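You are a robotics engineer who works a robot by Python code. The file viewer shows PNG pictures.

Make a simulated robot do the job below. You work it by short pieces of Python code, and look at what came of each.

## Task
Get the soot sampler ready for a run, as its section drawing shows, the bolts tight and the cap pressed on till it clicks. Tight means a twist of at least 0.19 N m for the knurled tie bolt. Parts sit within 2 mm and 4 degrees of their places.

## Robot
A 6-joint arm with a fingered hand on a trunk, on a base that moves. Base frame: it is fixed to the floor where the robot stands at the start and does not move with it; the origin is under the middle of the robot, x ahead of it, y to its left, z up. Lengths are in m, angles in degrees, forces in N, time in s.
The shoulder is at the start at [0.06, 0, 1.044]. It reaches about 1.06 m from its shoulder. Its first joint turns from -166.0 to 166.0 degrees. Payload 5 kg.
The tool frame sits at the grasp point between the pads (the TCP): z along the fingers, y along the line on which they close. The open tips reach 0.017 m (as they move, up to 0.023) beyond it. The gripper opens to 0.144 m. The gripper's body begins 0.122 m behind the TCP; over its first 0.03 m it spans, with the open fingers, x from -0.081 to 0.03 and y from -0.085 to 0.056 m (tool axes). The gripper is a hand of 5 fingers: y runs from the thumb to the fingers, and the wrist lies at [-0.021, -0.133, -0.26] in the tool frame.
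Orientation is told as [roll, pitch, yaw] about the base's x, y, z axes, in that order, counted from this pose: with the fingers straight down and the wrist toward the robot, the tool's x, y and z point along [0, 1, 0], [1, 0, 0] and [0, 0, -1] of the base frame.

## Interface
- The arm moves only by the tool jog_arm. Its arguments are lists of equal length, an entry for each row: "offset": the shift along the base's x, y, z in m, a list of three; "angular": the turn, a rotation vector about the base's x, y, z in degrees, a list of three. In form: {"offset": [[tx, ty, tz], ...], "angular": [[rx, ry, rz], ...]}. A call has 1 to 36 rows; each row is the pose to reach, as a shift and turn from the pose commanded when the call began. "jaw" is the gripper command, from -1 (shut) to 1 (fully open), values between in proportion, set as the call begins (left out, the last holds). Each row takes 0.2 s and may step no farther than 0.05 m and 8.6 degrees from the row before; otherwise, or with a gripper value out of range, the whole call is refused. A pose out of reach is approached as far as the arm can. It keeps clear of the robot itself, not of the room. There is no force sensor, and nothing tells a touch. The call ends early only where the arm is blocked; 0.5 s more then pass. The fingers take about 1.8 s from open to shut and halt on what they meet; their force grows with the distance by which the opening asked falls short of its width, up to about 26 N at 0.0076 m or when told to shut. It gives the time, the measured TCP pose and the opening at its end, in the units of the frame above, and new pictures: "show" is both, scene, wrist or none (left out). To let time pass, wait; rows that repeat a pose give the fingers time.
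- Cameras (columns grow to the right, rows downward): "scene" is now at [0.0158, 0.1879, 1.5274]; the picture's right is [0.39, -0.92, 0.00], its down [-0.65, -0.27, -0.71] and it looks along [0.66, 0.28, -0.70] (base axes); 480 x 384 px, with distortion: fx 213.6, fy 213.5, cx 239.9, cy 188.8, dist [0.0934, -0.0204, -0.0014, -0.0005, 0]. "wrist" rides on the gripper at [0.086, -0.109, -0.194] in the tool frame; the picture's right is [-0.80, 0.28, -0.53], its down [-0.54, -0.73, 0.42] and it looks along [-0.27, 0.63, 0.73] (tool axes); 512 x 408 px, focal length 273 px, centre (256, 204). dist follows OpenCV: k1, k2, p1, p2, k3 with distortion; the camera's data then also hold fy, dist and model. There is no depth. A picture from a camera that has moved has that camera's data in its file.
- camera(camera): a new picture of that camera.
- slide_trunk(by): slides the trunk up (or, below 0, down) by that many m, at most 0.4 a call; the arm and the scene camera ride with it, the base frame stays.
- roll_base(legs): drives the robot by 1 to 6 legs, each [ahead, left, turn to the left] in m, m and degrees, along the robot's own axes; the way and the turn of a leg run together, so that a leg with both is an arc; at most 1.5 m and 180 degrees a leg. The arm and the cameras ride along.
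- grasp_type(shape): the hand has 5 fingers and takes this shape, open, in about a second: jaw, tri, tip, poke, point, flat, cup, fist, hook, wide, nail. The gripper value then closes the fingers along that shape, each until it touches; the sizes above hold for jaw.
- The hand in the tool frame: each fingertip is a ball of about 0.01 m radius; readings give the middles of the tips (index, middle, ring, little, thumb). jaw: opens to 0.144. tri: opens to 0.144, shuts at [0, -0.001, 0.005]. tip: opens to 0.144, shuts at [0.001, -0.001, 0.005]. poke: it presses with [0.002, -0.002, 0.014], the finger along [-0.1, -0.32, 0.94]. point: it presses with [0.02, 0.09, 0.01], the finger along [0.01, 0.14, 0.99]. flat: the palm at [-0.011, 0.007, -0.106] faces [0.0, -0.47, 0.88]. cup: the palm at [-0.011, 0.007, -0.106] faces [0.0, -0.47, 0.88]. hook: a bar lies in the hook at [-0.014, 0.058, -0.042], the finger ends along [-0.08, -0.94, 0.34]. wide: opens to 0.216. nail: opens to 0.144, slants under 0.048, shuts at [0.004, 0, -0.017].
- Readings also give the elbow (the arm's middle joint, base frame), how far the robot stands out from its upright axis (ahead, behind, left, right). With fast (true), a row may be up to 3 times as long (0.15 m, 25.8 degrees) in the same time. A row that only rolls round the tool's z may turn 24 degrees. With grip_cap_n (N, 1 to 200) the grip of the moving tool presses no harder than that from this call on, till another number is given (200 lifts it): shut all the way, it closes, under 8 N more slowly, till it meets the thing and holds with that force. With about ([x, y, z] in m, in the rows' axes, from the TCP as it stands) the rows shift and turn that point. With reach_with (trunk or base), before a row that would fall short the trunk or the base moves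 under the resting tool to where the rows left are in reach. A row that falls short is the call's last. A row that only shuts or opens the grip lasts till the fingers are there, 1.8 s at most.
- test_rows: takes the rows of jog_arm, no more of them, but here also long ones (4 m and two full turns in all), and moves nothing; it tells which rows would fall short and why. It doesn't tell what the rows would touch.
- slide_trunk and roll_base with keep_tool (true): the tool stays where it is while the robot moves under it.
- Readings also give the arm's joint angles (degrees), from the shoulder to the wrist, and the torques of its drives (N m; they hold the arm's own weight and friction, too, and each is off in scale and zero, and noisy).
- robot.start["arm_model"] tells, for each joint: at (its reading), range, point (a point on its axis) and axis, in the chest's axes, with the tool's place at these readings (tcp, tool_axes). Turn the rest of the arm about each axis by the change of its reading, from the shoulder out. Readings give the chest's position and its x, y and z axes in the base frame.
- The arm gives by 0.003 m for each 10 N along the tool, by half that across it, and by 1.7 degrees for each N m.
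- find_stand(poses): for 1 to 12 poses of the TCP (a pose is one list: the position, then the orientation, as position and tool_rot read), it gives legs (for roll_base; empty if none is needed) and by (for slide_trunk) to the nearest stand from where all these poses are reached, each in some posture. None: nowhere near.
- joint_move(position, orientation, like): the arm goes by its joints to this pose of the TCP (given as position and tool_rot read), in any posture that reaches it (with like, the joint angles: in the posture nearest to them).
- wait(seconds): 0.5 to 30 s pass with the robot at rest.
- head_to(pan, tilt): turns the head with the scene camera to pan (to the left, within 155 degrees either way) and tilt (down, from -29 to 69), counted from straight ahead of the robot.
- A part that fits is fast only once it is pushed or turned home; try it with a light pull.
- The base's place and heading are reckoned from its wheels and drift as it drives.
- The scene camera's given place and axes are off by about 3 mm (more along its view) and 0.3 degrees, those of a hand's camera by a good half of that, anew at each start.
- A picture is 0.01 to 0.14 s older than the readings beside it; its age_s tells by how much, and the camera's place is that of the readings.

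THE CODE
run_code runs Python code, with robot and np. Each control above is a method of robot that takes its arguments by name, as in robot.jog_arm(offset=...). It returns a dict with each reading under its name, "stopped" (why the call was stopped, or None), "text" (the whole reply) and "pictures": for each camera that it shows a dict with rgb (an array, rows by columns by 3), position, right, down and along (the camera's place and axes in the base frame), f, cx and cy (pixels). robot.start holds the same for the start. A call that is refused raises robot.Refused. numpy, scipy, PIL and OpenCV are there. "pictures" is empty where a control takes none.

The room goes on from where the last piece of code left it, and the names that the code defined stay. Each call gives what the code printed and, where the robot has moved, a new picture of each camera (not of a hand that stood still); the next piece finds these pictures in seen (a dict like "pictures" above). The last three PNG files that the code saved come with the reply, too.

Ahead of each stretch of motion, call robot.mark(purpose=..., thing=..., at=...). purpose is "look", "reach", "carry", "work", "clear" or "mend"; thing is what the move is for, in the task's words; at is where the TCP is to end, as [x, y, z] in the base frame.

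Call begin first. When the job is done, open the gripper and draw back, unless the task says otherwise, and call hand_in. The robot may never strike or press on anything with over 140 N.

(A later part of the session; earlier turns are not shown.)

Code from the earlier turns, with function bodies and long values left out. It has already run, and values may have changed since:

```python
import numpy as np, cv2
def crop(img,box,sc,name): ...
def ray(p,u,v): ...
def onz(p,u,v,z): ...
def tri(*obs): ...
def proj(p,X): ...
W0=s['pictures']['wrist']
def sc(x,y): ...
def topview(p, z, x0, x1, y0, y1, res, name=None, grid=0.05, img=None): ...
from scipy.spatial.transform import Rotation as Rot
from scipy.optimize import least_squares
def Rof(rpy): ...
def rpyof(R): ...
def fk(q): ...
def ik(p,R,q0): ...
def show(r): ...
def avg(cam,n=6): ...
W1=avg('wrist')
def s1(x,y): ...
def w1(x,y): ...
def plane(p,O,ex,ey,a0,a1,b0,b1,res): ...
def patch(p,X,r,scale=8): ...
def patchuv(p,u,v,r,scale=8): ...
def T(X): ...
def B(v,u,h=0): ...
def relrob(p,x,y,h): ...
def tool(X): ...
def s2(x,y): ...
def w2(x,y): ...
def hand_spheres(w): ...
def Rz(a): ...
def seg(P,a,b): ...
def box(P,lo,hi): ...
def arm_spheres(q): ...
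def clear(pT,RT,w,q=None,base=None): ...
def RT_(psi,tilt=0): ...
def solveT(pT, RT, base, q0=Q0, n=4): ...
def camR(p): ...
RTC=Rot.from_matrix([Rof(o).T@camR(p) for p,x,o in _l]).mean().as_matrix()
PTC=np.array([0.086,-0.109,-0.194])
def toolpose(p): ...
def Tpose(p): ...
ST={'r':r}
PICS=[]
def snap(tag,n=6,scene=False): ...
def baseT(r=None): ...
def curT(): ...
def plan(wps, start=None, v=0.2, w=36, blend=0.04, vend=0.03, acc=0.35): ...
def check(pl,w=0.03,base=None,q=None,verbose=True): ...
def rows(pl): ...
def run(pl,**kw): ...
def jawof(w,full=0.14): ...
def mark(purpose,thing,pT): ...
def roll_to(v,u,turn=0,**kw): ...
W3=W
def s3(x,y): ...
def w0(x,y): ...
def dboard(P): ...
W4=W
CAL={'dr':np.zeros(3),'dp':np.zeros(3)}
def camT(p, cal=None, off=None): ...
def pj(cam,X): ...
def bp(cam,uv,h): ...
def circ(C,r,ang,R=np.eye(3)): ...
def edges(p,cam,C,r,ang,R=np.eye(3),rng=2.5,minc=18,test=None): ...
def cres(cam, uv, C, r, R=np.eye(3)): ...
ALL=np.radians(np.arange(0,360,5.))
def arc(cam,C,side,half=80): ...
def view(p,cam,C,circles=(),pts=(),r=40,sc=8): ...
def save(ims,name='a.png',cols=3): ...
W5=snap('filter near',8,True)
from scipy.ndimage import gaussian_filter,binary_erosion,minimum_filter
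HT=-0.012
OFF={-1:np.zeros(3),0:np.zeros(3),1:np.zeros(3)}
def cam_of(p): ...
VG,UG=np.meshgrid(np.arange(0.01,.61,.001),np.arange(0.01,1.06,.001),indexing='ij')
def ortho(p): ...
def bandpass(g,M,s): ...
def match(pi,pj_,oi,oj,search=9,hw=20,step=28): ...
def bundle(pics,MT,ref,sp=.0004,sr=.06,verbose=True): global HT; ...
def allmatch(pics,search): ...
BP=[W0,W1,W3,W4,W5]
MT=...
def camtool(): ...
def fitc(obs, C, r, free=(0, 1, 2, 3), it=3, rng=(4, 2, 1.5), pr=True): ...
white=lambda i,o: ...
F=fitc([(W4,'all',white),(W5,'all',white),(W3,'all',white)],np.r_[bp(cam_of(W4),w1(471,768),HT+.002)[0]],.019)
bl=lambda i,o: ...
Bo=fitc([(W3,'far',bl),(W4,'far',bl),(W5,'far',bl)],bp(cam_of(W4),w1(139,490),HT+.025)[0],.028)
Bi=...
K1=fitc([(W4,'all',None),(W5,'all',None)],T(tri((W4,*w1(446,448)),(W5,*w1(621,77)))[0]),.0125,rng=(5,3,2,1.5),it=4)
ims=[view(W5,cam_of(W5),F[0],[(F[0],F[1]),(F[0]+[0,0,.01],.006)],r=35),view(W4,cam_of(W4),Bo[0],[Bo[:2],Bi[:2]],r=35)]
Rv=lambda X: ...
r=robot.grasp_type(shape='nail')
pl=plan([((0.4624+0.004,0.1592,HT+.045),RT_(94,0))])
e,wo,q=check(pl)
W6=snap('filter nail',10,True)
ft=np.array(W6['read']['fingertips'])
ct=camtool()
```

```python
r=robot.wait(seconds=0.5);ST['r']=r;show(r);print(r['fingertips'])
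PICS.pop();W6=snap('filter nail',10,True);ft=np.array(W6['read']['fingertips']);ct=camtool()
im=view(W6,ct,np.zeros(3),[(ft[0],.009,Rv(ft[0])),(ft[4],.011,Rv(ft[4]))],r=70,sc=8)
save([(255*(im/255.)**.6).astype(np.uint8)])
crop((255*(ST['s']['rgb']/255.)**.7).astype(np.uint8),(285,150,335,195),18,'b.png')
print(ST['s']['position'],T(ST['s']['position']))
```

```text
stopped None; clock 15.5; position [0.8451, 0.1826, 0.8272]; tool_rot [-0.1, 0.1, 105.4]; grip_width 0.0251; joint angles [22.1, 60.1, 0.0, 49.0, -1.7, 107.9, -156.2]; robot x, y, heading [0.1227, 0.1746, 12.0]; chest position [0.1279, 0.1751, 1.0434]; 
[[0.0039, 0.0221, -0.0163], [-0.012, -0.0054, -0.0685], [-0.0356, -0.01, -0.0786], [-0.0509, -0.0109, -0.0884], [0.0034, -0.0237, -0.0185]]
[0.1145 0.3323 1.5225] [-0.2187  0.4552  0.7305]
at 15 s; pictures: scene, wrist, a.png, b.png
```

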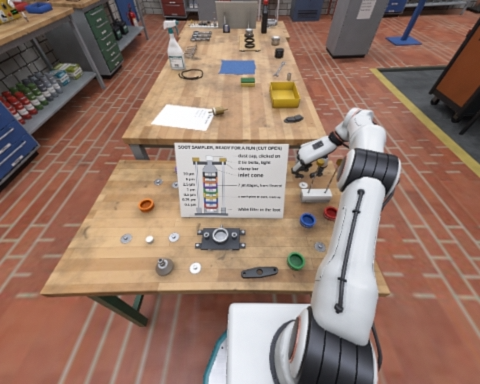

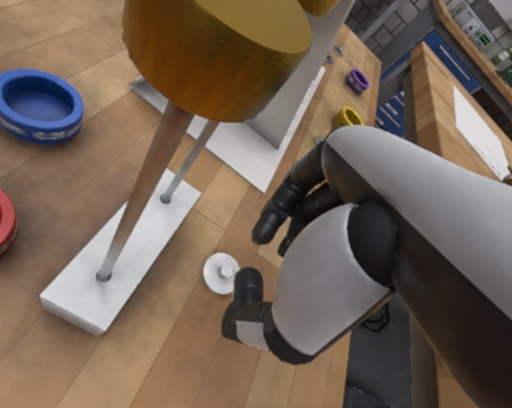

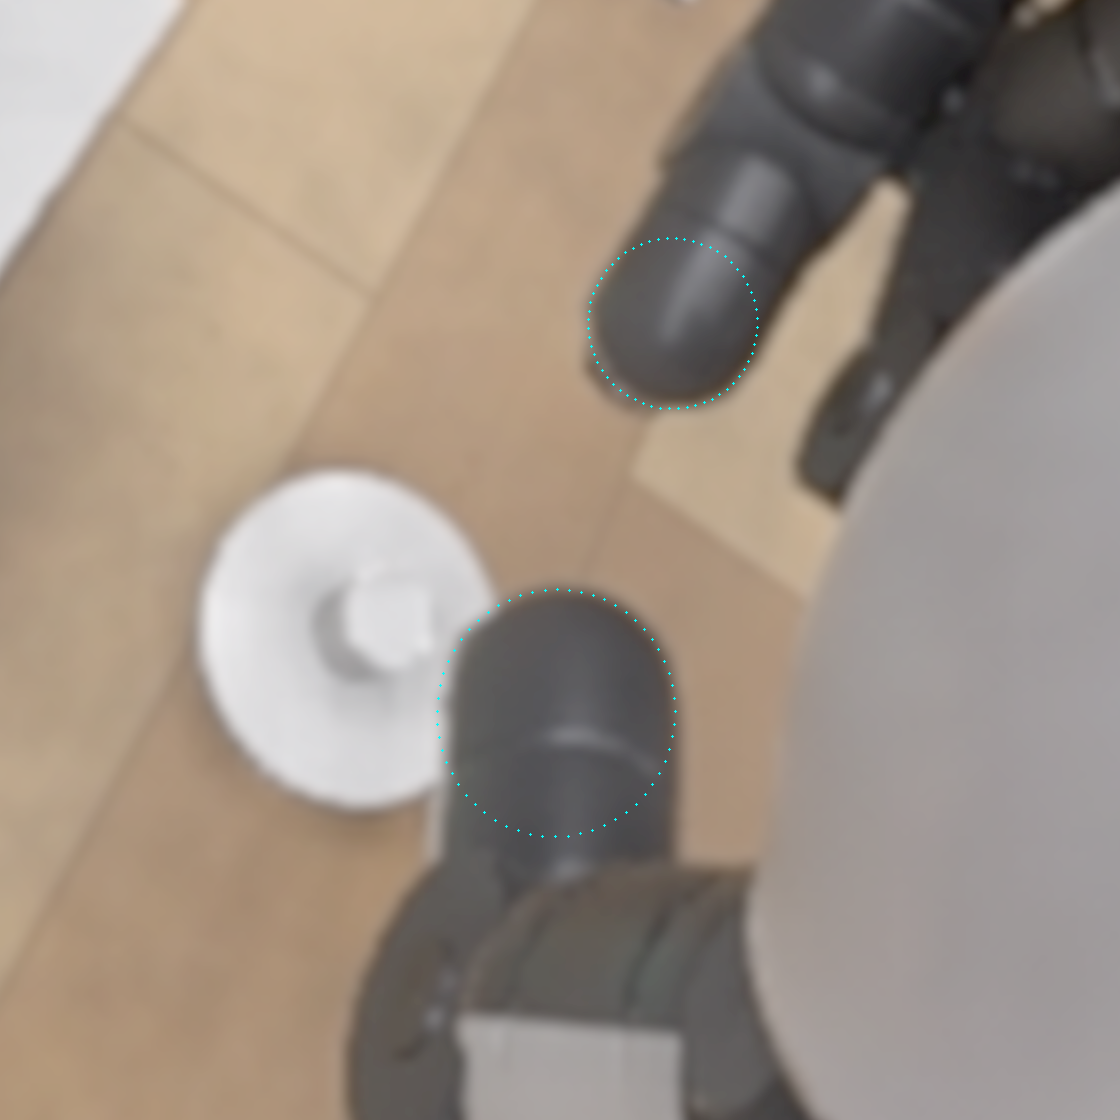

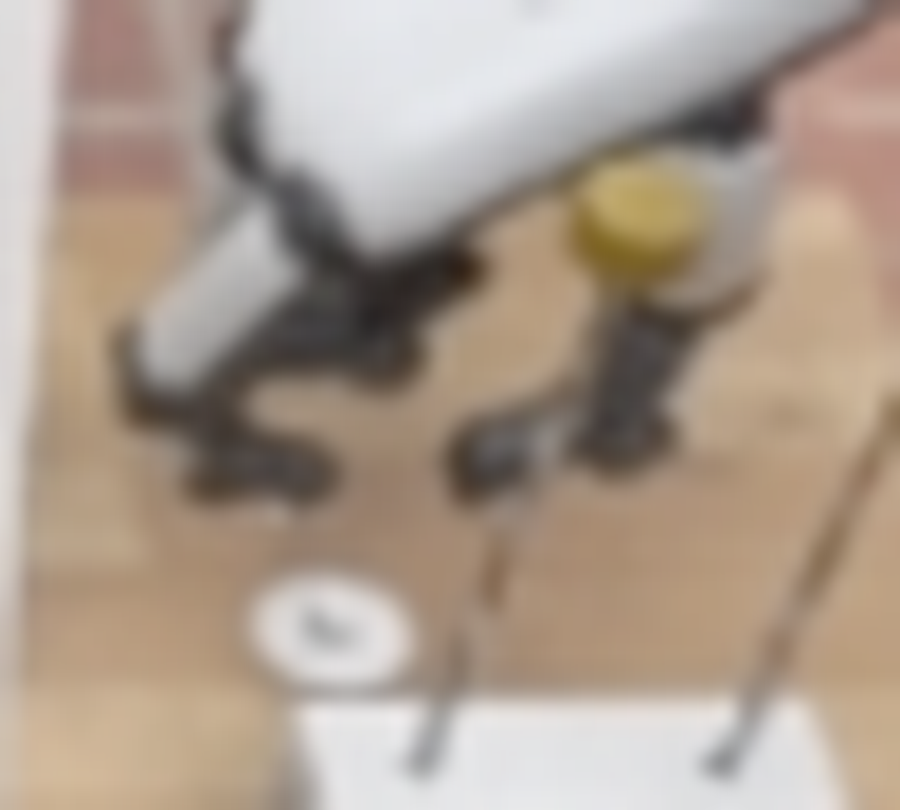

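```python
F=fitc([(W6,'all',white),(W5,'all',white),(W4,'all',white)],F[0],F[1]);F6=fitc([(W6,'all',white)],F[0],F[1],(0,1,3))
for p in(W5,W6):
    c=cam_of(p);Cf=fitc([(p,'all',white)],F[0],F[1],(0,1,3),pr=False)[0]
    top=fitc([(p,arc(c,Cf,'near',70),lambda i,o:i[0]>o[0]+12)],Cf+[0,0,.009],.006,(2,3),rng=(2,1.5,1))
    bot=fitc([(p,arc(c,Cf,'near',60),lambda i,o:i[0]<o[0]-12)],Cf+[0,0,0],.006,(2,),rng=(2,1.5,1))
    top=fitc([(p,arc(c,Cf,'near',70),lambda i,o:i[0]>o[0]+12)],Cf+[0,0,.009],.006,(2,),rng=(2,1.5,1))
c=cam_of(W6)
im=view(W6,c,Cf,[(top[0],top[1]),(bot[0],bot[1]),(Cf,F[1])],[top[2][0][1],bot[2][0][1]],r=28,sc=14)
im2=view(W6,c,Cf,r=28,sc=14);im2=np.clip((im2.astype(float)-130)*2.5,0,255).astype(np.uint8)
save([im,im2])
dark=lambda i,o:i[0]<70 and o[0]>i[0]+30
for k,r0,a in[(0,.0092,None),(4,.011,None)]:
    Rr=Rv(ft[k]);e=edges(W6,ct,ft[k],r0,ALL,Rr,test=dark);res=cres(ct,e,ft[k],r0,Rr);u0=pj(ct,ft[k])[0]
    print(k,[(int(np.degrees(np.arctan2(*(q-u0)[::-1]))),round(float(x),1)) for q,x in zip(e[::2],res[::2])])
```

```text
C [ 0.4638  0.1616 -0.012 ] h -4.52 r 20.13 n [56, 56, 72] mad 0.12
C [ 0.4637  0.1615 -0.012 ] h -4.52 r 20.19 n [56] mad 0.05
C [ 0.4642  0.1624 -0.0061] h 1.40 r 4.83 n [36] mad 0.06
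C [ 0.4642  0.1624 -0.0122] h -4.68 r 6.00 n [31] mad 0.08
C [ 0.4642  0.1624 -0.0031] h 4.44 r 6.00 n [36] mad 0.27
C [ 0.4637  0.1615 -0.0037] h 3.85 r 5.79 n [36] mad 0.11
C [ 0.4637  0.1615 -0.0122] h -4.69 r 6.00 n [31] mad 0.08
C [ 0.4637  0.1615 -0.0032] h 4.29 r 6.00 n [36] mad 0.09
0 [(-153, -0.3), (-143, -0.3), (-133, 0.0), (-123, 0.8), (-113, 2.0), (6, 1.5), (16, 0.9), (26, 0.5), (36, 0.2), (46, 0.3), (56, 0.2), (66, -0.0), (76, -0.2), (86, -0.4), (96, -0.3), (106, -0.5), (116, -1.0), (126, -1.1), (141, 1.5), (151, -0.1), (161, -1.0), (171, -0.6), (-178, -0.4), (-168, -0.1), (-158, -0.2)]
4 [(-155, -0.6), (-144, 0.1), (-134, -0.0), (-124, -0.3), (-114, -0.2), (-105, 0.0), (-95, 0.1), (-85, 0.2), (-76, 0.4), (-66, 0.5), (-56, 0.6), (-46, 0.5), (-36, 0.5), (-26, 0.6), (-16, 0.4), (-6, 0.3), (4, 0.6), (14, 1.1), (24, 2.0), (148, 0.7), (158, -0.1), (168, -0.9), (178, -1.0), (-170, -1.0), (-160, -0.9)]
at 15 s; pictures: a.png
```

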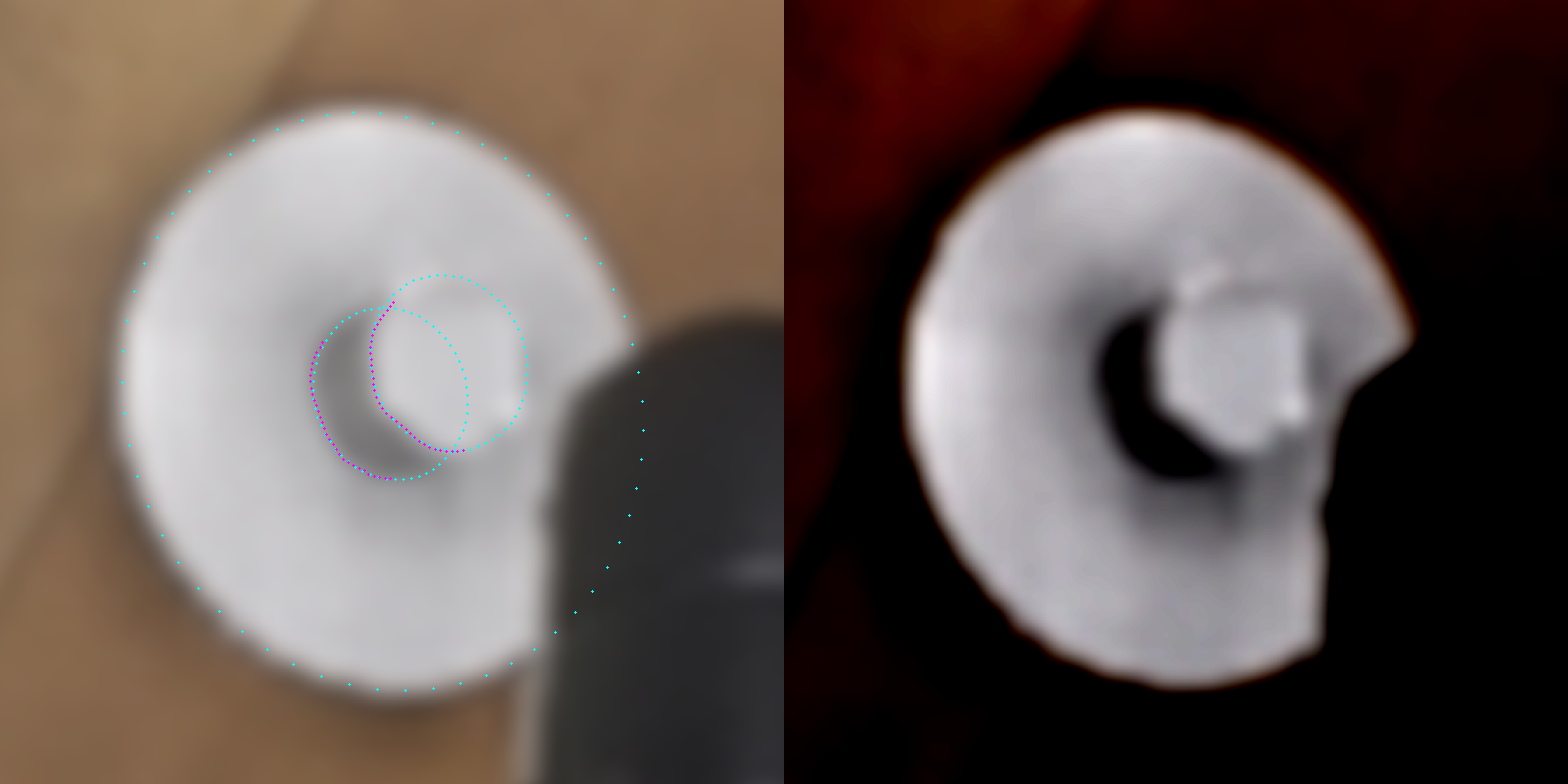

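```python
for p in(W3,W4,W5,W6): fitc([(p,'all',white)],np.array([.4625,.1592,-.0043]),.01965,(0,1,3))
BP=[W1,W3,W4,W5,W6]
def rebundle(BP,ref,searches=(6,4),**kw):
    for s_ in searches:
        MT=allmatch(BP,s_)
        for k in MT: MT[k][:,4:]*=3
        bundle(BP,MT,ref,verbose=s_==searches[-1],**kw)
    return MT
MT=rebundle(BP,1,sp=.0006,sr=.1)
F=fitc([(W6,'all',white),(W5,'all',white),(W4,'all',white),(W3,'all',white)],F[0],F[1])
for p in PICS: print(p['tag'],((toolpose(p)[0]-p['read']['position'])*1e3).round(1),(rpyof(toolpose(p)[1])-p['read']['tool_rot']).round(2))
```

```text
C [ 0.4627  0.1593 -0.0043] h 3.21 r 19.81 n [72] mad 0.06
C [ 0.4625  0.1592 -0.0043] h 3.21 r 19.65 n [72] mad 0.04
C [ 0.4624  0.1592 -0.0043] h 3.21 r 19.66 n [55] mad 0.06
C [ 0.4613  0.1579 -0.0043] h 3.21 r 19.54 n [56] mad 0.05
dp mm [-1.49  1.76  0.36] [1.03 0.99 1.98] dr mrad [ 2.52 -2.24  0.66] [1.13 1.18 3.24] HT -10.47 2.31
stands {0: array([ 0.6, -1.8,  1.4])}
rms {(1, 0): (14, 0.48), (2, 0): (26, 0.67), (2, 1): (13, 0.7), (3, 0): (13, 0.63), (3, 1): (3, 0.37), (3, 2): (15, 0.51), (4, 0): (4, 0.62), (4, 1): (4, 0.64), (4, 2): (5, 0.47)}
fix [[ 0.01 -0.03 -0.37  0.24  0.2   0.17]
 [ 0.02 -0.1   0.44 -0.1  -0.18 -0.92]
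 [ 0.05  0.48  0.25 -0.21  1.01  0.64]
 [-0.53 -0.59 -0.8   0.22 -1.66 -0.86]
 [ 0.45  0.23  0.48 -0.56 -0.09  0.81]]
C [ 0.4628  0.1585 -0.0078] h 2.65 r 19.84 n [56, 56, 72, 72] mad 0.09
start [ 0.8 -1.   0.8] [-0.03 -0.01 -0.02]
overfilter [-0.6 -0.6  1.6] [-0.02  0.02  0.14]
overfilter [ 0.9 -0.4  2.6] [-0.05  0.02 -0.03]
filter near [-0.8  1.2  2.4] [ 0.06 -0.07  0.12]
filter nail [-0.1 -0.6  0.2] [ 0.2  -0.04  0.08]
at 15 s; pictures: none, as the robot has not moved
```

```python
FE={};CO=[];FO=[];GP={'r_disc':.0197,'h_disc':.0025,'ro':.0286,'ri':.0223,'h_stage':.0255,'r_knob':.0126,'h_knob':.224,'h_foot':.035,'ro_foot':.0286,'ri_foot':.0223,'r_boss':.0095,'h_boss':.035}
def addc(p,name,C,rk,hk,ang,test=None,rng=(4,2,1.5),w=1.):
    # fit one circle in one picture and keep its edge points for the adjustment
    C=np.array([C[0],C[1],HT+GP[hk] if isinstance(hk,str) else HT+hk]);c,r_,E=fitc([(p,ang,test)],C,GP[rk],(0,1,3) if not(isinstance(ang,str) and ang in('far','near')) else (0,1),rng=rng,pr=False)
    e=E[0][1];res=cres(E[0][0],e,c,r_);e=e[np.abs(res)<.45];FE.setdefault(name,c[:2].copy());CO.append((p,name,rk,hk,e[::2],w));print(name,rk,c[:2],'r %.2f'%(r_*1e3),len(e),'sd %.2f'%res[np.abs(res)<.45].std());return c,r_,e
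def addf(p,k,a0,a1,r0):
    ft=np.array(p['read']['fingertips']);ct=camtool();Rr=Rv(ft[k]);e=edges(p,ct,ft[k],r0,ALL,Rr,test=dark);u0=pj(ct,ft[k])[0];a=np.degrees(np.arctan2(*(e-u0).T[::-1]));e=e[(a-a0)%360<(a1-a0)%360]
    def f(x): X=ft[k]+Rr@[x[0],x[1],0]*1e-3;return np.r_[cres(ct,e,X,x[2]*1e-3,Rr),(x[2]-r0*1e3)/3]
    x=least_squares(f,[0,0,r0*1e3],loss='cauchy',f_scale=.3).x;uv=pj(ct,ft[k]+Rr@[x[0],x[1],0]*1e-3)[0];print('tip',k,x.round(2),len(e));FO.append((ft[k],uv))
def bundle2(pics,MT,ref,sp=.0007,sr=.08,verbose=True):
    global HT
    from scipy.sparse import lil_matrix
    ix={id(p):i for i,p in enumerate(pics)};co=[c for c in CO if id(c[0]) in ix];names=sorted({c[1] for c in co});gk=sorted({c[2] for c in co}|{c[3] for c in co if isinstance(c[3],str)})
    stands=sorted({p['stand'] for p in pics}-{ref});n1=7+3*len(stands);n2=n1+len(gk);n0=n2+2*len(names);base=[Tpose(p) for p in pics];g0=np.array([GP[k] for k in gk])*1e3
    def f(x,split=False):
        C=[];Rc=cv2.Rodrigues(x[3:6]*1e-3)[0]@RTC;h=x[6]*1e-3
        for i,p in enumerate(pics):
            t,R=base[i];o=OFF[ref] if p['stand']==ref else x[7+3*stands.index(p['stand']):][:3]*1e-3
            Rs=cv2.Rodrigues(np.array([0,0,o[2]]))[0];c=np.array([0,.4,0]);t=Rs@(t-c)+c+[o[0],o[1],0];R=Rs@R;fx=x[n0+6*i:][:6]*1e-3
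            C.append((t+R@(PTC+x[:3]*1e-3)+fx[:3],cv2.Rodrigues(fx[3:])[0]@R@Rc))
        rob=lambda e:np.sign(e)*np.sqrt(2*np.log1p(e*e/2));r=[];rc=[];g=dict(zip(gk,x[n1:n2]*1e-3))
        for (i,j),m in MT.items():
            d=(bp(C[i],m[:,:2],h)-bp(C[j],m[:,2:4],h))[:,:2]*1000;r.append(rob(np.einsum('nij,nj->ni',m[:,4:].reshape(-1,2,2),d).ravel()))
        for p,nm,rk,hk,e,w in co:
            k=n2+2*names.index(nm);rc.append(rob(cres(C[ix[id(p)]],e,np.r_[x[k:k+2]*1e-3,h+(g[hk] if isinstance(hk,str) else hk)],g[rk])/.25*w))
        rf=np.concatenate([(pj((PTC+x[:3]*1e-3,Rc),X)[0]-uv)/.8 for X,uv in FO])
        if split: return r,rc,rf
        return np.concatenate(r+rc+[rf,x[:3]/2,x[3:6]/3.5,x[7:n1]/5,(x[n1:n2]-g0)/3,x[n0:]/np.tile([sp*1e3]*3+[sr*17.45]*3,len(pics))])
    x0=np.r_[CAL['dp']*1e3,CAL['dr']*1e3,HT*1e3,np.concatenate([OFF.get(s_,np.zeros(3))*1e3 for s_ in stands]+[np.zeros(0)]),g0,np.concatenate([FE[n]*1e3 for n in names]),np.concatenate([p.get('fix',np.zeros(6))*1e3 for p in pics])]
    R_=least_squares(f,x0,method='trf',max_nfev=12,diff_step=None,ftol=1e-5);x=R_.x;sd=np.sqrt(np.diag(np.linalg.inv(R_.jac.T@R_.jac)))
    CAL['dp']=x[:3]*1e-3;CAL['dr']=x[3:6]*1e-3;HT=x[6]*1e-3
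    for k,s_ in enumerate(stands): OFF[s_]=x[7+3*k:][:3]*1e-3
    for i,p in enumerate(pics): p['fix']=x[n0+6*i:][:6]*1e-3
    for k,n in enumerate(gk): GP[n]=x[n1+k]*1e-3
    for k,n in enumerate(names): FE[n]=x[n2+2*k:][:2]*1e-3
    print('dp mm',x[:3].round(2),sd[:3].round(2),'dr mrad',x[3:6].round(2),sd[3:6].round(2),'HT',x[6].round(2),sd[6].round(2));print('stands',{s_:(OFF[s_]*1e3).round(1) for s_ in stands})
    print({n:'%.2f+-%.2f'%(x[n1+k],sd[n1+k]) for k,n in enumerate(gk)});r,rc,rf=f(x,True);print('wood',np.concatenate(r).std().round(2),'circ',np.round([np.sqrt((e**2).mean()) for e in rc],1),'tips',rf.round(1));print('fix sd',x[n0:].reshape(-1,6).std(0))
for p in(W3,W4,W5,W6): addc(p,'filter',F[0],'r_disc','h_disc','all',white)
for p in(W3,W4,W5,W6): addc(p,'blue',Bo[0],'ro','h_stage','far',bl);addc(p,'blue',FE['blue'],'ri','h_stage','all',lambda i,o:o[2]>i[2]+15,rng=(2.5,1.5,1),w=.5)
for p in(W4,W5): addc(p,'k1',K1[0],'r_knob','h_knob','all',w=.5)
addf(W6,0,-150%360-60,-135%360,.0092) if 0 else None
addf(W6,0,35,105,.0092) if 0 else None
addf(W5,0,20,215,.0092);addf(W6,4,-145,10,.0112)
bundle2(BP,MT,1)
```

```text
filter r_disc [0.463  0.1584] r 19.93 72 sd 0.10
filter r_disc [0.4629 0.1587] r 19.82 72 sd 0.07
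filter r_disc [0.4628 0.1587] r 19.86 55 sd 0.09
filter r_disc [0.4628 0.1584] r 19.84 56 sd 0.08
blue ro [0.2573 0.184 ] r 28.60 41 sd 0.13
blue ri [0.2566 0.1851] r 22.42 71 sd 0.12
blue ro [0.2558 0.186 ] r 28.60 41 sd 0.11
blue ri [0.2566 0.1851] r 22.54 69 sd 0.17
blue ro [0.2551 0.1857] r 28.60 27 sd 0.15
blue ri [0.2562 0.185 ] r 22.12 49 sd 0.21
blue ro [0.2556 0.1859] r 28.60 32 sd 0.17
blue ri [0.2565 0.1852] r 22.12 59 sd 0.21
k1 r_knob [0.3775 0.1618] r 12.73 64 sd 0.16
k1 r_knob [0.3767 0.1636] r 12.92 58 sd 0.21
tip 0 [-0.41 -0.96  9.21] 39
tip 4 [-0.11 -0.88 10.9 ] 32
dp mm [-1.41  2.58 -0.06] [0.78 0.67 1.2 ] dr mrad [ 2.92 -1.61  0.86] [0.85 0.99 3.08] HT -9.62 1.23
stands {0: array([ 0.2, -1.6,  1.2])}
{'h_disc': '2.45+-0.34', 'h_knob': '224.49+-0.66', 'h_stage': '25.80+-0.20', 'r_disc': '19.81+-0.07', 'r_knob': '12.66+-0.06', 'ri': '22.27+-0.08', 'ro': '29.37+-0.10'}
wood 0.62 circ [0.4 0.3 0.3 0.3 0.5 0.3 0.8 0.5 0.8 0.5 0.7 0.6 0.3 0.4] tips [-0.2 -0.4  0.  -0.1]
fix sd [0.2664 0.3938 0.6112 0.3982 0.4941 0.7594]
at 15 s; pictures: none, as the robot has not moved
```

```python
def tool_of(p):
    c=cam_of(p);ct=camtool();R=c[1]@ct[1].T;return c[0]-R@ct[0],R
def plan_from(p,wps,**kw): return plan(wps,start=tool_of(p),**kw)
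def run(pl,**kw):
    o,a=rows(pl);assert len(o)<=36,len(o)
    r=robot.jog_arm(offset=o,angular=a,**kw);ST['r']=r
    p,R=tool_of(dict(robot.camera(camera='wrist')['pictures']['wrist'],stand=ST['stand']));ST['cmd']=pl[1][-1]
    print('stopped',r['stopped'],'t',r['clock'],'at',p,'err mm',((p-pl[1][-1][0])*1000).round(1),'deg',Rot.from_matrix(R@pl[1][-1][1].T).as_rotvec(degrees=True).round(2),'w',r['grip_width'],'q',r['joint angles']);return r
NAIL=np.array([.0037,0,-.0073])
print(tool_of(W6)[0],FE['filter'],HT,ST['r']['joint angles'])
R=RT_(95,0);tgt=np.r_[FE['filter'],HT+.0072]-R@NAIL
# the last move ended short of its aim: start from the commanded pose corrected by the measured error
pl=plan_from(W6,[(tgt+[0,0,.012],R),(tgt,R)],v=.06);check(pl,.05);run(pl)
W7=snap('filter at',8)
def intool(p,C): x,R=tool_of(p);return R.T@(C-x)
def disc(p,C0,test,r=None,pr=True,rng=(4,2,1.5)):
    C,_,E=fitc([(p,'all',test)],np.array(C0),r or GP['r_disc'],(0,1,2),pr=pr,rng=rng);return C,E[0][1]
C,e=disc(W7,np.r_[FE['filter'],HT+.00245],white);print('disc in tool mm',intool(W7,C)*1e3,'knob top',(intool(W7,C+[0,0,.009])-NAIL)*1e3)
save([view(W7,cam_of(W7),C,[(C,GP['r_disc']),(C+[0,0,.009],.006)],[e],r=50,sc=10)])
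```

```text
[0.4661 0.1591 0.0361] [0.4625 0.1592] -0.009617111267592682 [22.1, 60.1, 0.0, 49.0, -1.7, 107.9, -156.2]
rows 5 ikerr 0.00 maxdq 1 q_end [  22.   64.    0.   49.   -1.  105. -157.] elbow max 49 q6 min 105 q7 -157..-156 {'bolt1': 0.05, 'bolt2': 0.018, 'holder': 0.034}
stopped None t 17.0 at [ 0.4662  0.1588 -0.0087] err mm [ 0.  -0.7  1.1] deg [ 0.02 -0.01  0.07] w 0.0254 q [22.0, 64.0, 0.0, 48.4, -0.6, 105.1, -157.7]
C [ 0.4629  0.1587 -0.0061] h 3.54 r 19.81 n [46] mad 0.06
disc in tool mm [ 3.368   0.1687 -2.5775] knob top [-0.3337  0.1712 -4.2775]
at 17 s; pictures: scene, wrist, a.png
```

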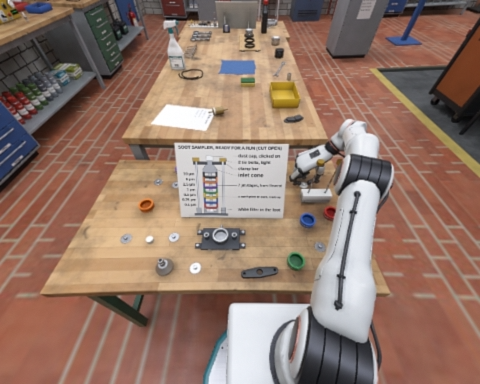

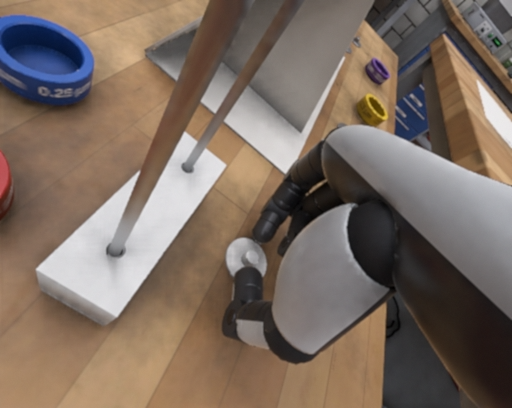

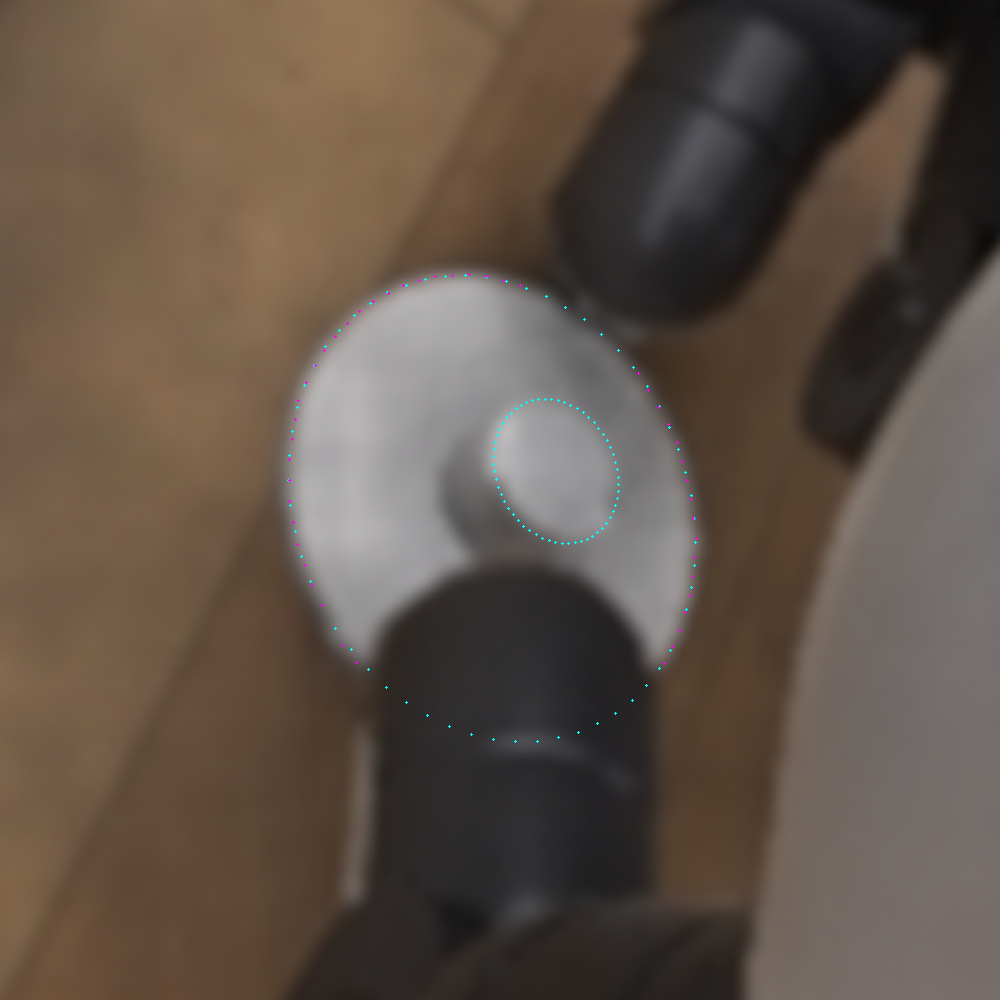

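```python
def grip(jaw,cap=None,n=1):
    kw={'grip_cap_n':cap} if cap else {}
    r=robot.jog_arm(offset=[[0,0,0]]*n,angular=[[0,0,0]]*n,jaw=jaw,**kw);ST['r']=r;print('grip',r['stopped'],r['clock'],r['grip_width'],r['fingertips'][0],r['fingertips'][1],r['fingertips'][4]);return r
def plan_cmd(wps,**kw): return plan(wps,start=ST['cmd'],**kw)
grip(-1,5)
W8=snap('filter gripped',8)
C,e=disc(W8,C,white);print('disc in tool mm',intool(W8,C)*1e3)
im1=view(W8,cam_of(W8),C,[(C,GP['r_disc']),(C+[0,0,.009],.006)],[e],r=40,sc=9)
mark('carry','white filter',(.178,.527,.03))
if ST['r']['grip_width']>.006:
    pl=plan_cmd([(ST['cmd'][0]+[0,0,.035],None)],v=.045);run(pl)
W9=snap('filter lifted',8);x,R=tool_of(W9);C2,e=disc(W9,x+R@intool(W8,C),white);print('disc in tool mm',intool(W9,C2)*1e3,ST['r']['fingertips'])
save([im1,view(W9,cam_of(W9),C2,[(C2,GP['r_disc']),(C2+[0,0,.009],.006)],[e],r=40,sc=9)])
```

```text
grip None 18.7 0.0044 [0.0047, 0.0111, -0.0158] [-0.0117, -0.0049, -0.0751] [0.003, -0.0159, -0.0176]
C [ 0.4617  0.1563 -0.0067] h 2.90 r 19.81 n [36] mad 0.17
disc in tool mm [ 3.8044 -2.2873 -2.4259]
C [ 0.4614  0.1556 -0.0057] h 3.94 r 19.81 n [35] mad 0.20
disc in tool mm [ 4.2211 -3.0118 -3.4645] [[0.0047, 0.0111, -0.0158], [-0.0117, -0.0049, -0.0751], [-0.035, -0.0101, -0.0846], [-0.0505, -0.01, -0.094], [0.003, -0.0159, -0.0176]]
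at 19 s; pictures: scene, wrist, a.png
```

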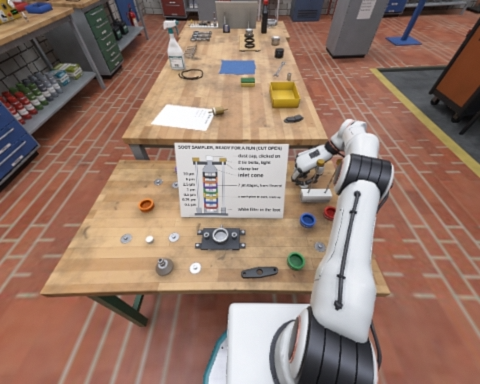

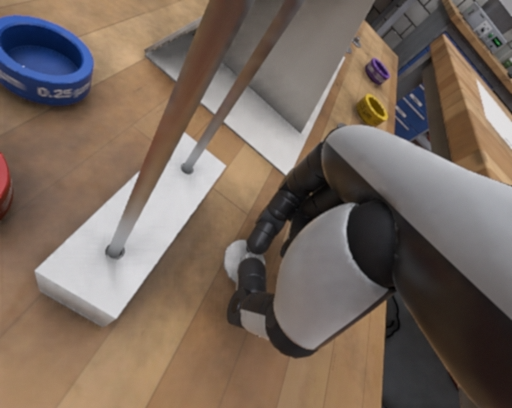

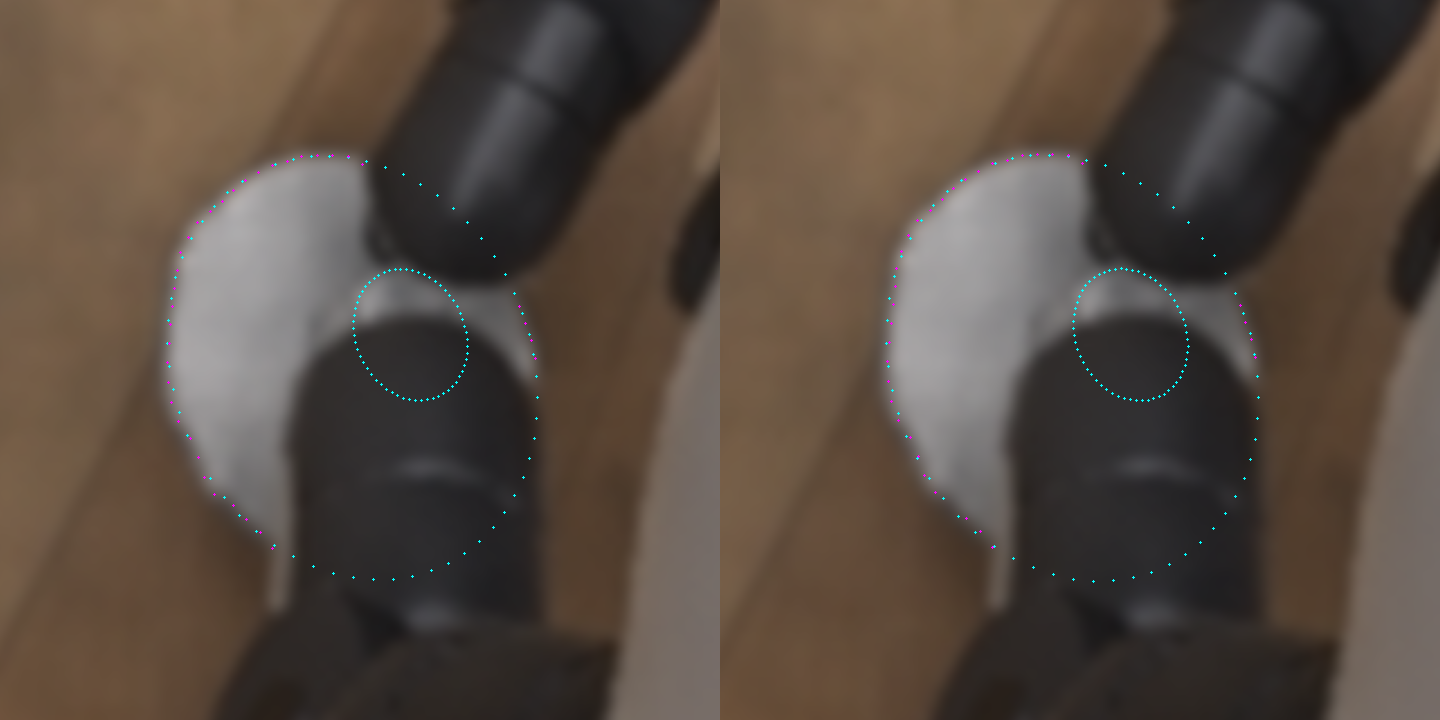

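```python
PICS.pop()
pl=plan_cmd([(ST['cmd'][0]+[0,0,.04],None)],v=.045);run(pl)
W9=snap('filter lifted',10);x,R=tool_of(W9);C2,e=disc(W9,x+R@intool(W8,C),white);print('disc in tool mm',intool(W9,C2)*1e3,ST['r']['fingertips'])
save([im1,view(W9,cam_of(W9),C2,[(C2,GP['r_disc']),(C2+[0,0,.009],.006)],[e],r=40,sc=9)])
```

```text
stopped None t 20.3 at [0.4656 0.1589 0.0295] err mm [-0.7 -0.6 -0.7] deg [-0.   -0.11  0.22] w 0.0044 q [22.0, 61.2, 0.0, 47.8, -2.5, 108.9, -157.7]
C [0.4618 0.1551 0.0326] h 42.19 r 19.81 n [28] mad 0.10
disc in tool mm [ 4.0551 -3.4431 -3.0352] [[0.0047, 0.0111, -0.0158], [-0.0117, -0.004, -0.0816], [-0.0355, -0.0068, -0.09], [-0.0525, -0.008, -0.0974], [0.003, -0.0159, -0.0176]]
at 20 s; pictures: scene, wrist, a.png
```

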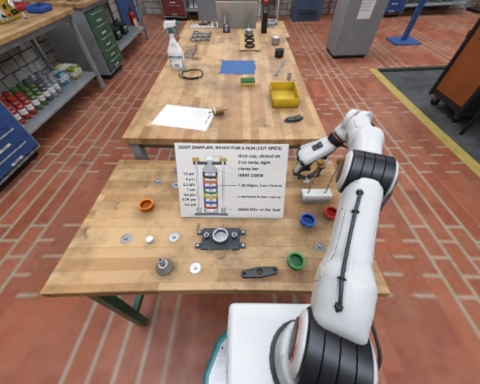

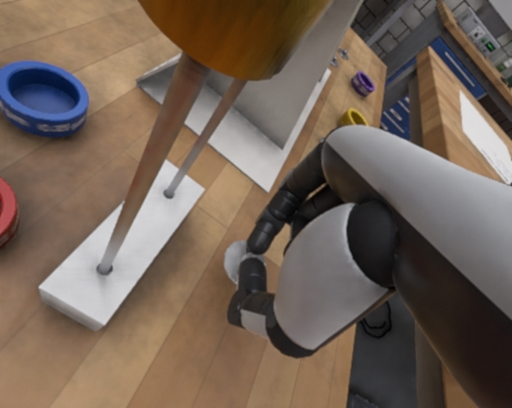

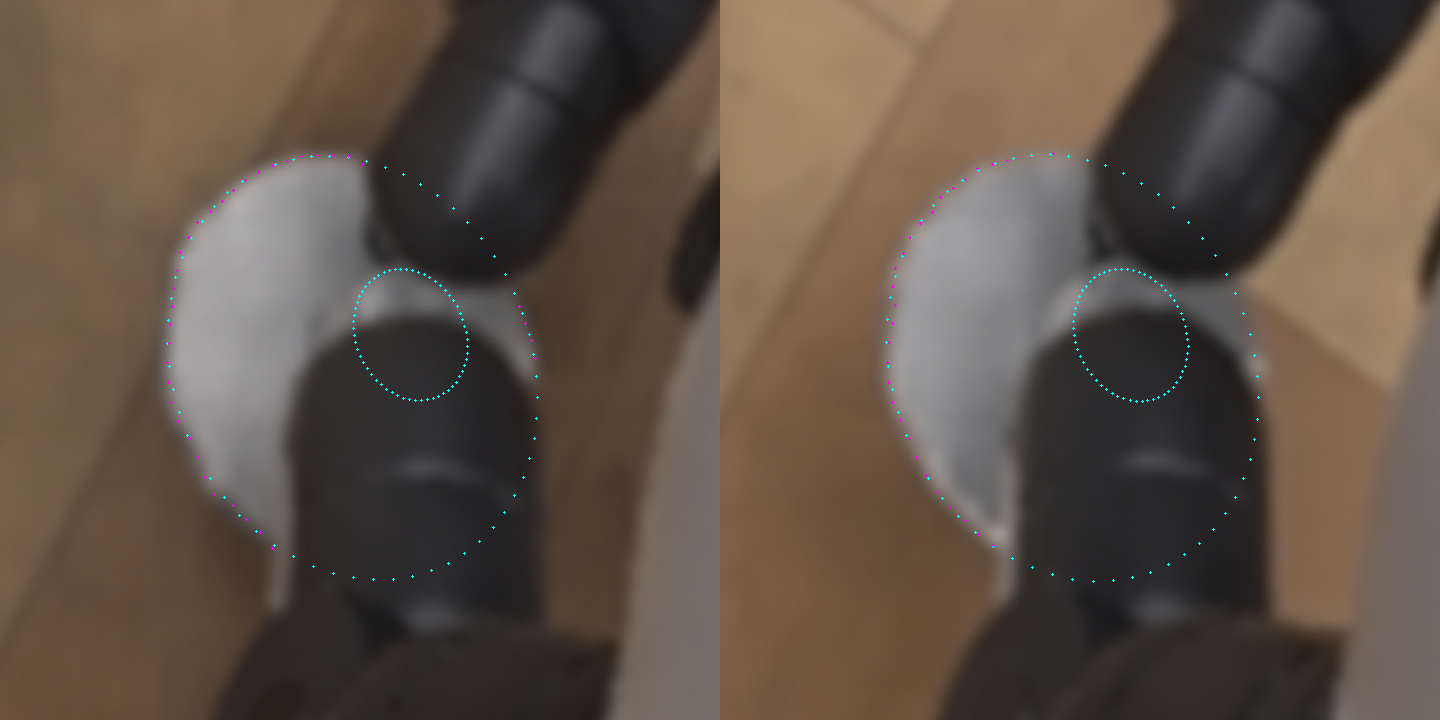

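```python
b=baseT();print(b)
for dz in(0,-.12):
  for nm,pt in[('foot',(.178,.527,.03)),('top',(.178,.527,.2)),('red',(.293,.085,.02)),('pE',(.15,.16,0)),('green',(.09,.26,.02)),('pD',(.068,.61,0))]:
    L=[]
    for psi in(30,45,60,75,90,110):
        q,e=solveT(np.array(pt),RT_(psi),(b[0],b[1],b[2],b[3]+dz),np.array([0,25,0,110,20,70,-140.]));L.append('%d:%s%s'%(psi,q[3:].round(0).astype(int).tolist(),'!' if e>.05 else ''))
    print(dz,nm,' '.join(L))
```

```text
(np.float64(-0.2376378248890768), np.float64(0.2985594309648365), np.float64(0.1346910609335552), np.float64(0.2514000000000002))
0 foot 30:[147, 164, 2, -165]! 45:[146, 88, 15, -113] 60:[142, 70, 28, -118] 75:[137, 56, 40, -126] 90:[131, 44, 51, -134] 110:[123, 30, 64, -146]
0 top 30:[137, -8, 33, -9] 45:[135, 15, 38, -48] 60:[132, 25, 48, -78] 75:[127, 26, 60, -99] 90:[122, 22, 72, -116] 110:[114, 14, 86, -135]
0 red 30:[116, 44, 49, -126] 45:[109, 33, 61, -135] 60:[102, 23, 72, -145] 75:[95, 13, 83, -155] 90:[89, 3, 93, -166] 110:[84, -9, 98, -172]!
0 pE 30:[144, 54, 46, -144] 45:[138, 41, 55, -149] 60:[132, 30, 63, -156] 75:[127, 19, 70, -163] 90:[122, 10, 77, -170] 110:[118, -2, 81, -172]!
0 green 30:[147, 39, 52, -124]! 45:[147, 36, 58, -139]! 60:[147, 32, 61, -151]! 75:[145, 26, 65, -159] 90:[140, 17, 71, -166] 110:[135, 5, 77, -172]!
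0 pD 30:[147, 99, -20, -65]! 45:[147, 69, -4, -63]! 60:[147, 98, 12, -119]! 75:[147, 87, 25, -132]! 90:[143, 69, 36, -136] 110:[135, 49, 49, -142]
-0.12 foot 30:[142, -5, 23, -7] 45:[140, 24, 29, -54] 60:[136, 33, 41, -84] 75:[131, 33, 53, -104] 90:[126, 27, 65, -120] 110:[118, 18, 79, -138]
-0.12 top 30:[123, -14, 55, -15] 45:[121, 2, 58, -44] 60:[118, 11, 66, -70] 75:[114, 13, 77, -92] 90:[109, 11, 88, -110] 110:[101, 4, 104, -132]
-0.12 red 30:[112, 29, 61, -113] 45:[105, 22, 73, -127] 60:[98, 14, 85, -140] 75:[91, 5, 97, -153] 90:[84, -5, 108, -167] 110:[82, -15, 110, -172]!
-0.12 pE 30:[140, 32, 60, -122] 45:[134, 25, 70, -135] 60:[128, 17, 79, -147] 75:[123, 9, 88, -158] 90:[118, 0, 95, -169] 110:[115, -10, 98, -172]!
-0.12 green 30:[147, 21, 67, -106]! 45:[147, 21, 73, -125]! 60:[145, 18, 80, -139] 75:[140, 11, 86, -151] 90:[135, 4, 93, -162] 110:[130, -5, 99, -172]!
-0.12 pD 30:[147, -49, 29, 55] 45:[147, -16, 20, 10]! 60:[146, 26, 22, -49] 75:[143, 39, 34, -84] 90:[139, 38, 47, -105] 110:[131, 30, 62, -125]
at 20 s; pictures: none, as the robot has not moved
```

```python
def hand_spheres(w,nail=None):
    h=w/2;L=[(0,h+.01,.005,.011),(.003,h+.018,-.02,.012),(.006,h*.6+.035,-.05,.014),(.008,h*.3+.03,-.075,.014),(.01,.025,-.10,.022),
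      (0,-h-.01,.004,.011),(.005,-h-.016,-.03,.014),(.008,-.035-w*.25,-.08,.018),(.01,-.045,-.13,.025),
      (-.021,-.076,-.184,.042),(-.021,-.105,-.222,.046),(-.021,-.133,-.26,.05),(.088,-.112,-.2,.017),(.06,-.112,-.205,.012),(.035,-.11,-.21,.012)]
    if ST.get('shape')=='nail' and w<.05: L=L[2:5]+L[7:]+[(.004,h+.01,-.017,.01),(.005,h+.032,-.018,.011),(.007,h+.045,-.043,.014),(.004,-h-.011,-.018,.011),(.005,-h-.047,-.025,.013),(.007,-h-.045,-.06,.015),(.004,0,-.002,.004)]
    for x in(-.015,-.04,-.062): L+=[(x,.04,-.058,.014),(x,.01,-.055,.013),(x,.025,-.09,.02)]
    for x in(-.055,-.025,.005): L+=[(x,.005,-.115,.028),(x,-.03,-.14,.028),(x,-.055,-.16,.028)]
    return np.array(L)
ST['shape']='nail'
FOOT=np.array([.1795,.5265]);HELD=np.array([.0039,-.003,-.0027])
R=RT_(62,0);hov=np.r_[FOOT,HT+.035+.025]-R@HELD
pl=plan_cmd([((.47,.16,.17),RT_(92,2)),((.462,.16,.255),RT_(82,2)),((.33,.165,.265),RT_(70,0)),((.18,.30,.19),RT_(62)),(hov+[0,-.02,.045],R),(hov,R)],v=.22,blend=.05)
e,wo,q=check(pl,.012)
if e<.05 and min(wo.values())>.012: run(pl)
W10=snap('foot hover',10,True)
crop(W10['rgb'],(130,140,370,380),4.5,'a.png')
```

```text
rows 23 ikerr 0.00 maxdq 17 q_end [ -17.    1.    0.  140.   61.   31. -113.] elbow max 140 q6 min 31 q7 -157..-104 {'bolt1': 0.034, 'bolt2': 0.028, 'holder': 0.042, 'board': 0.052}
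stopped None t 26.0 at [0.1843 0.5268 0.0477] err mm [-0.  -0.6 -0. ] deg [-0.03  0.05  0.06] w 0.0041 q [-16.9, 1.7, 0.0, 139.9, 61.2, 31.2, -113.4]
at 26 s; pictures: scene, wrist, a.png
```

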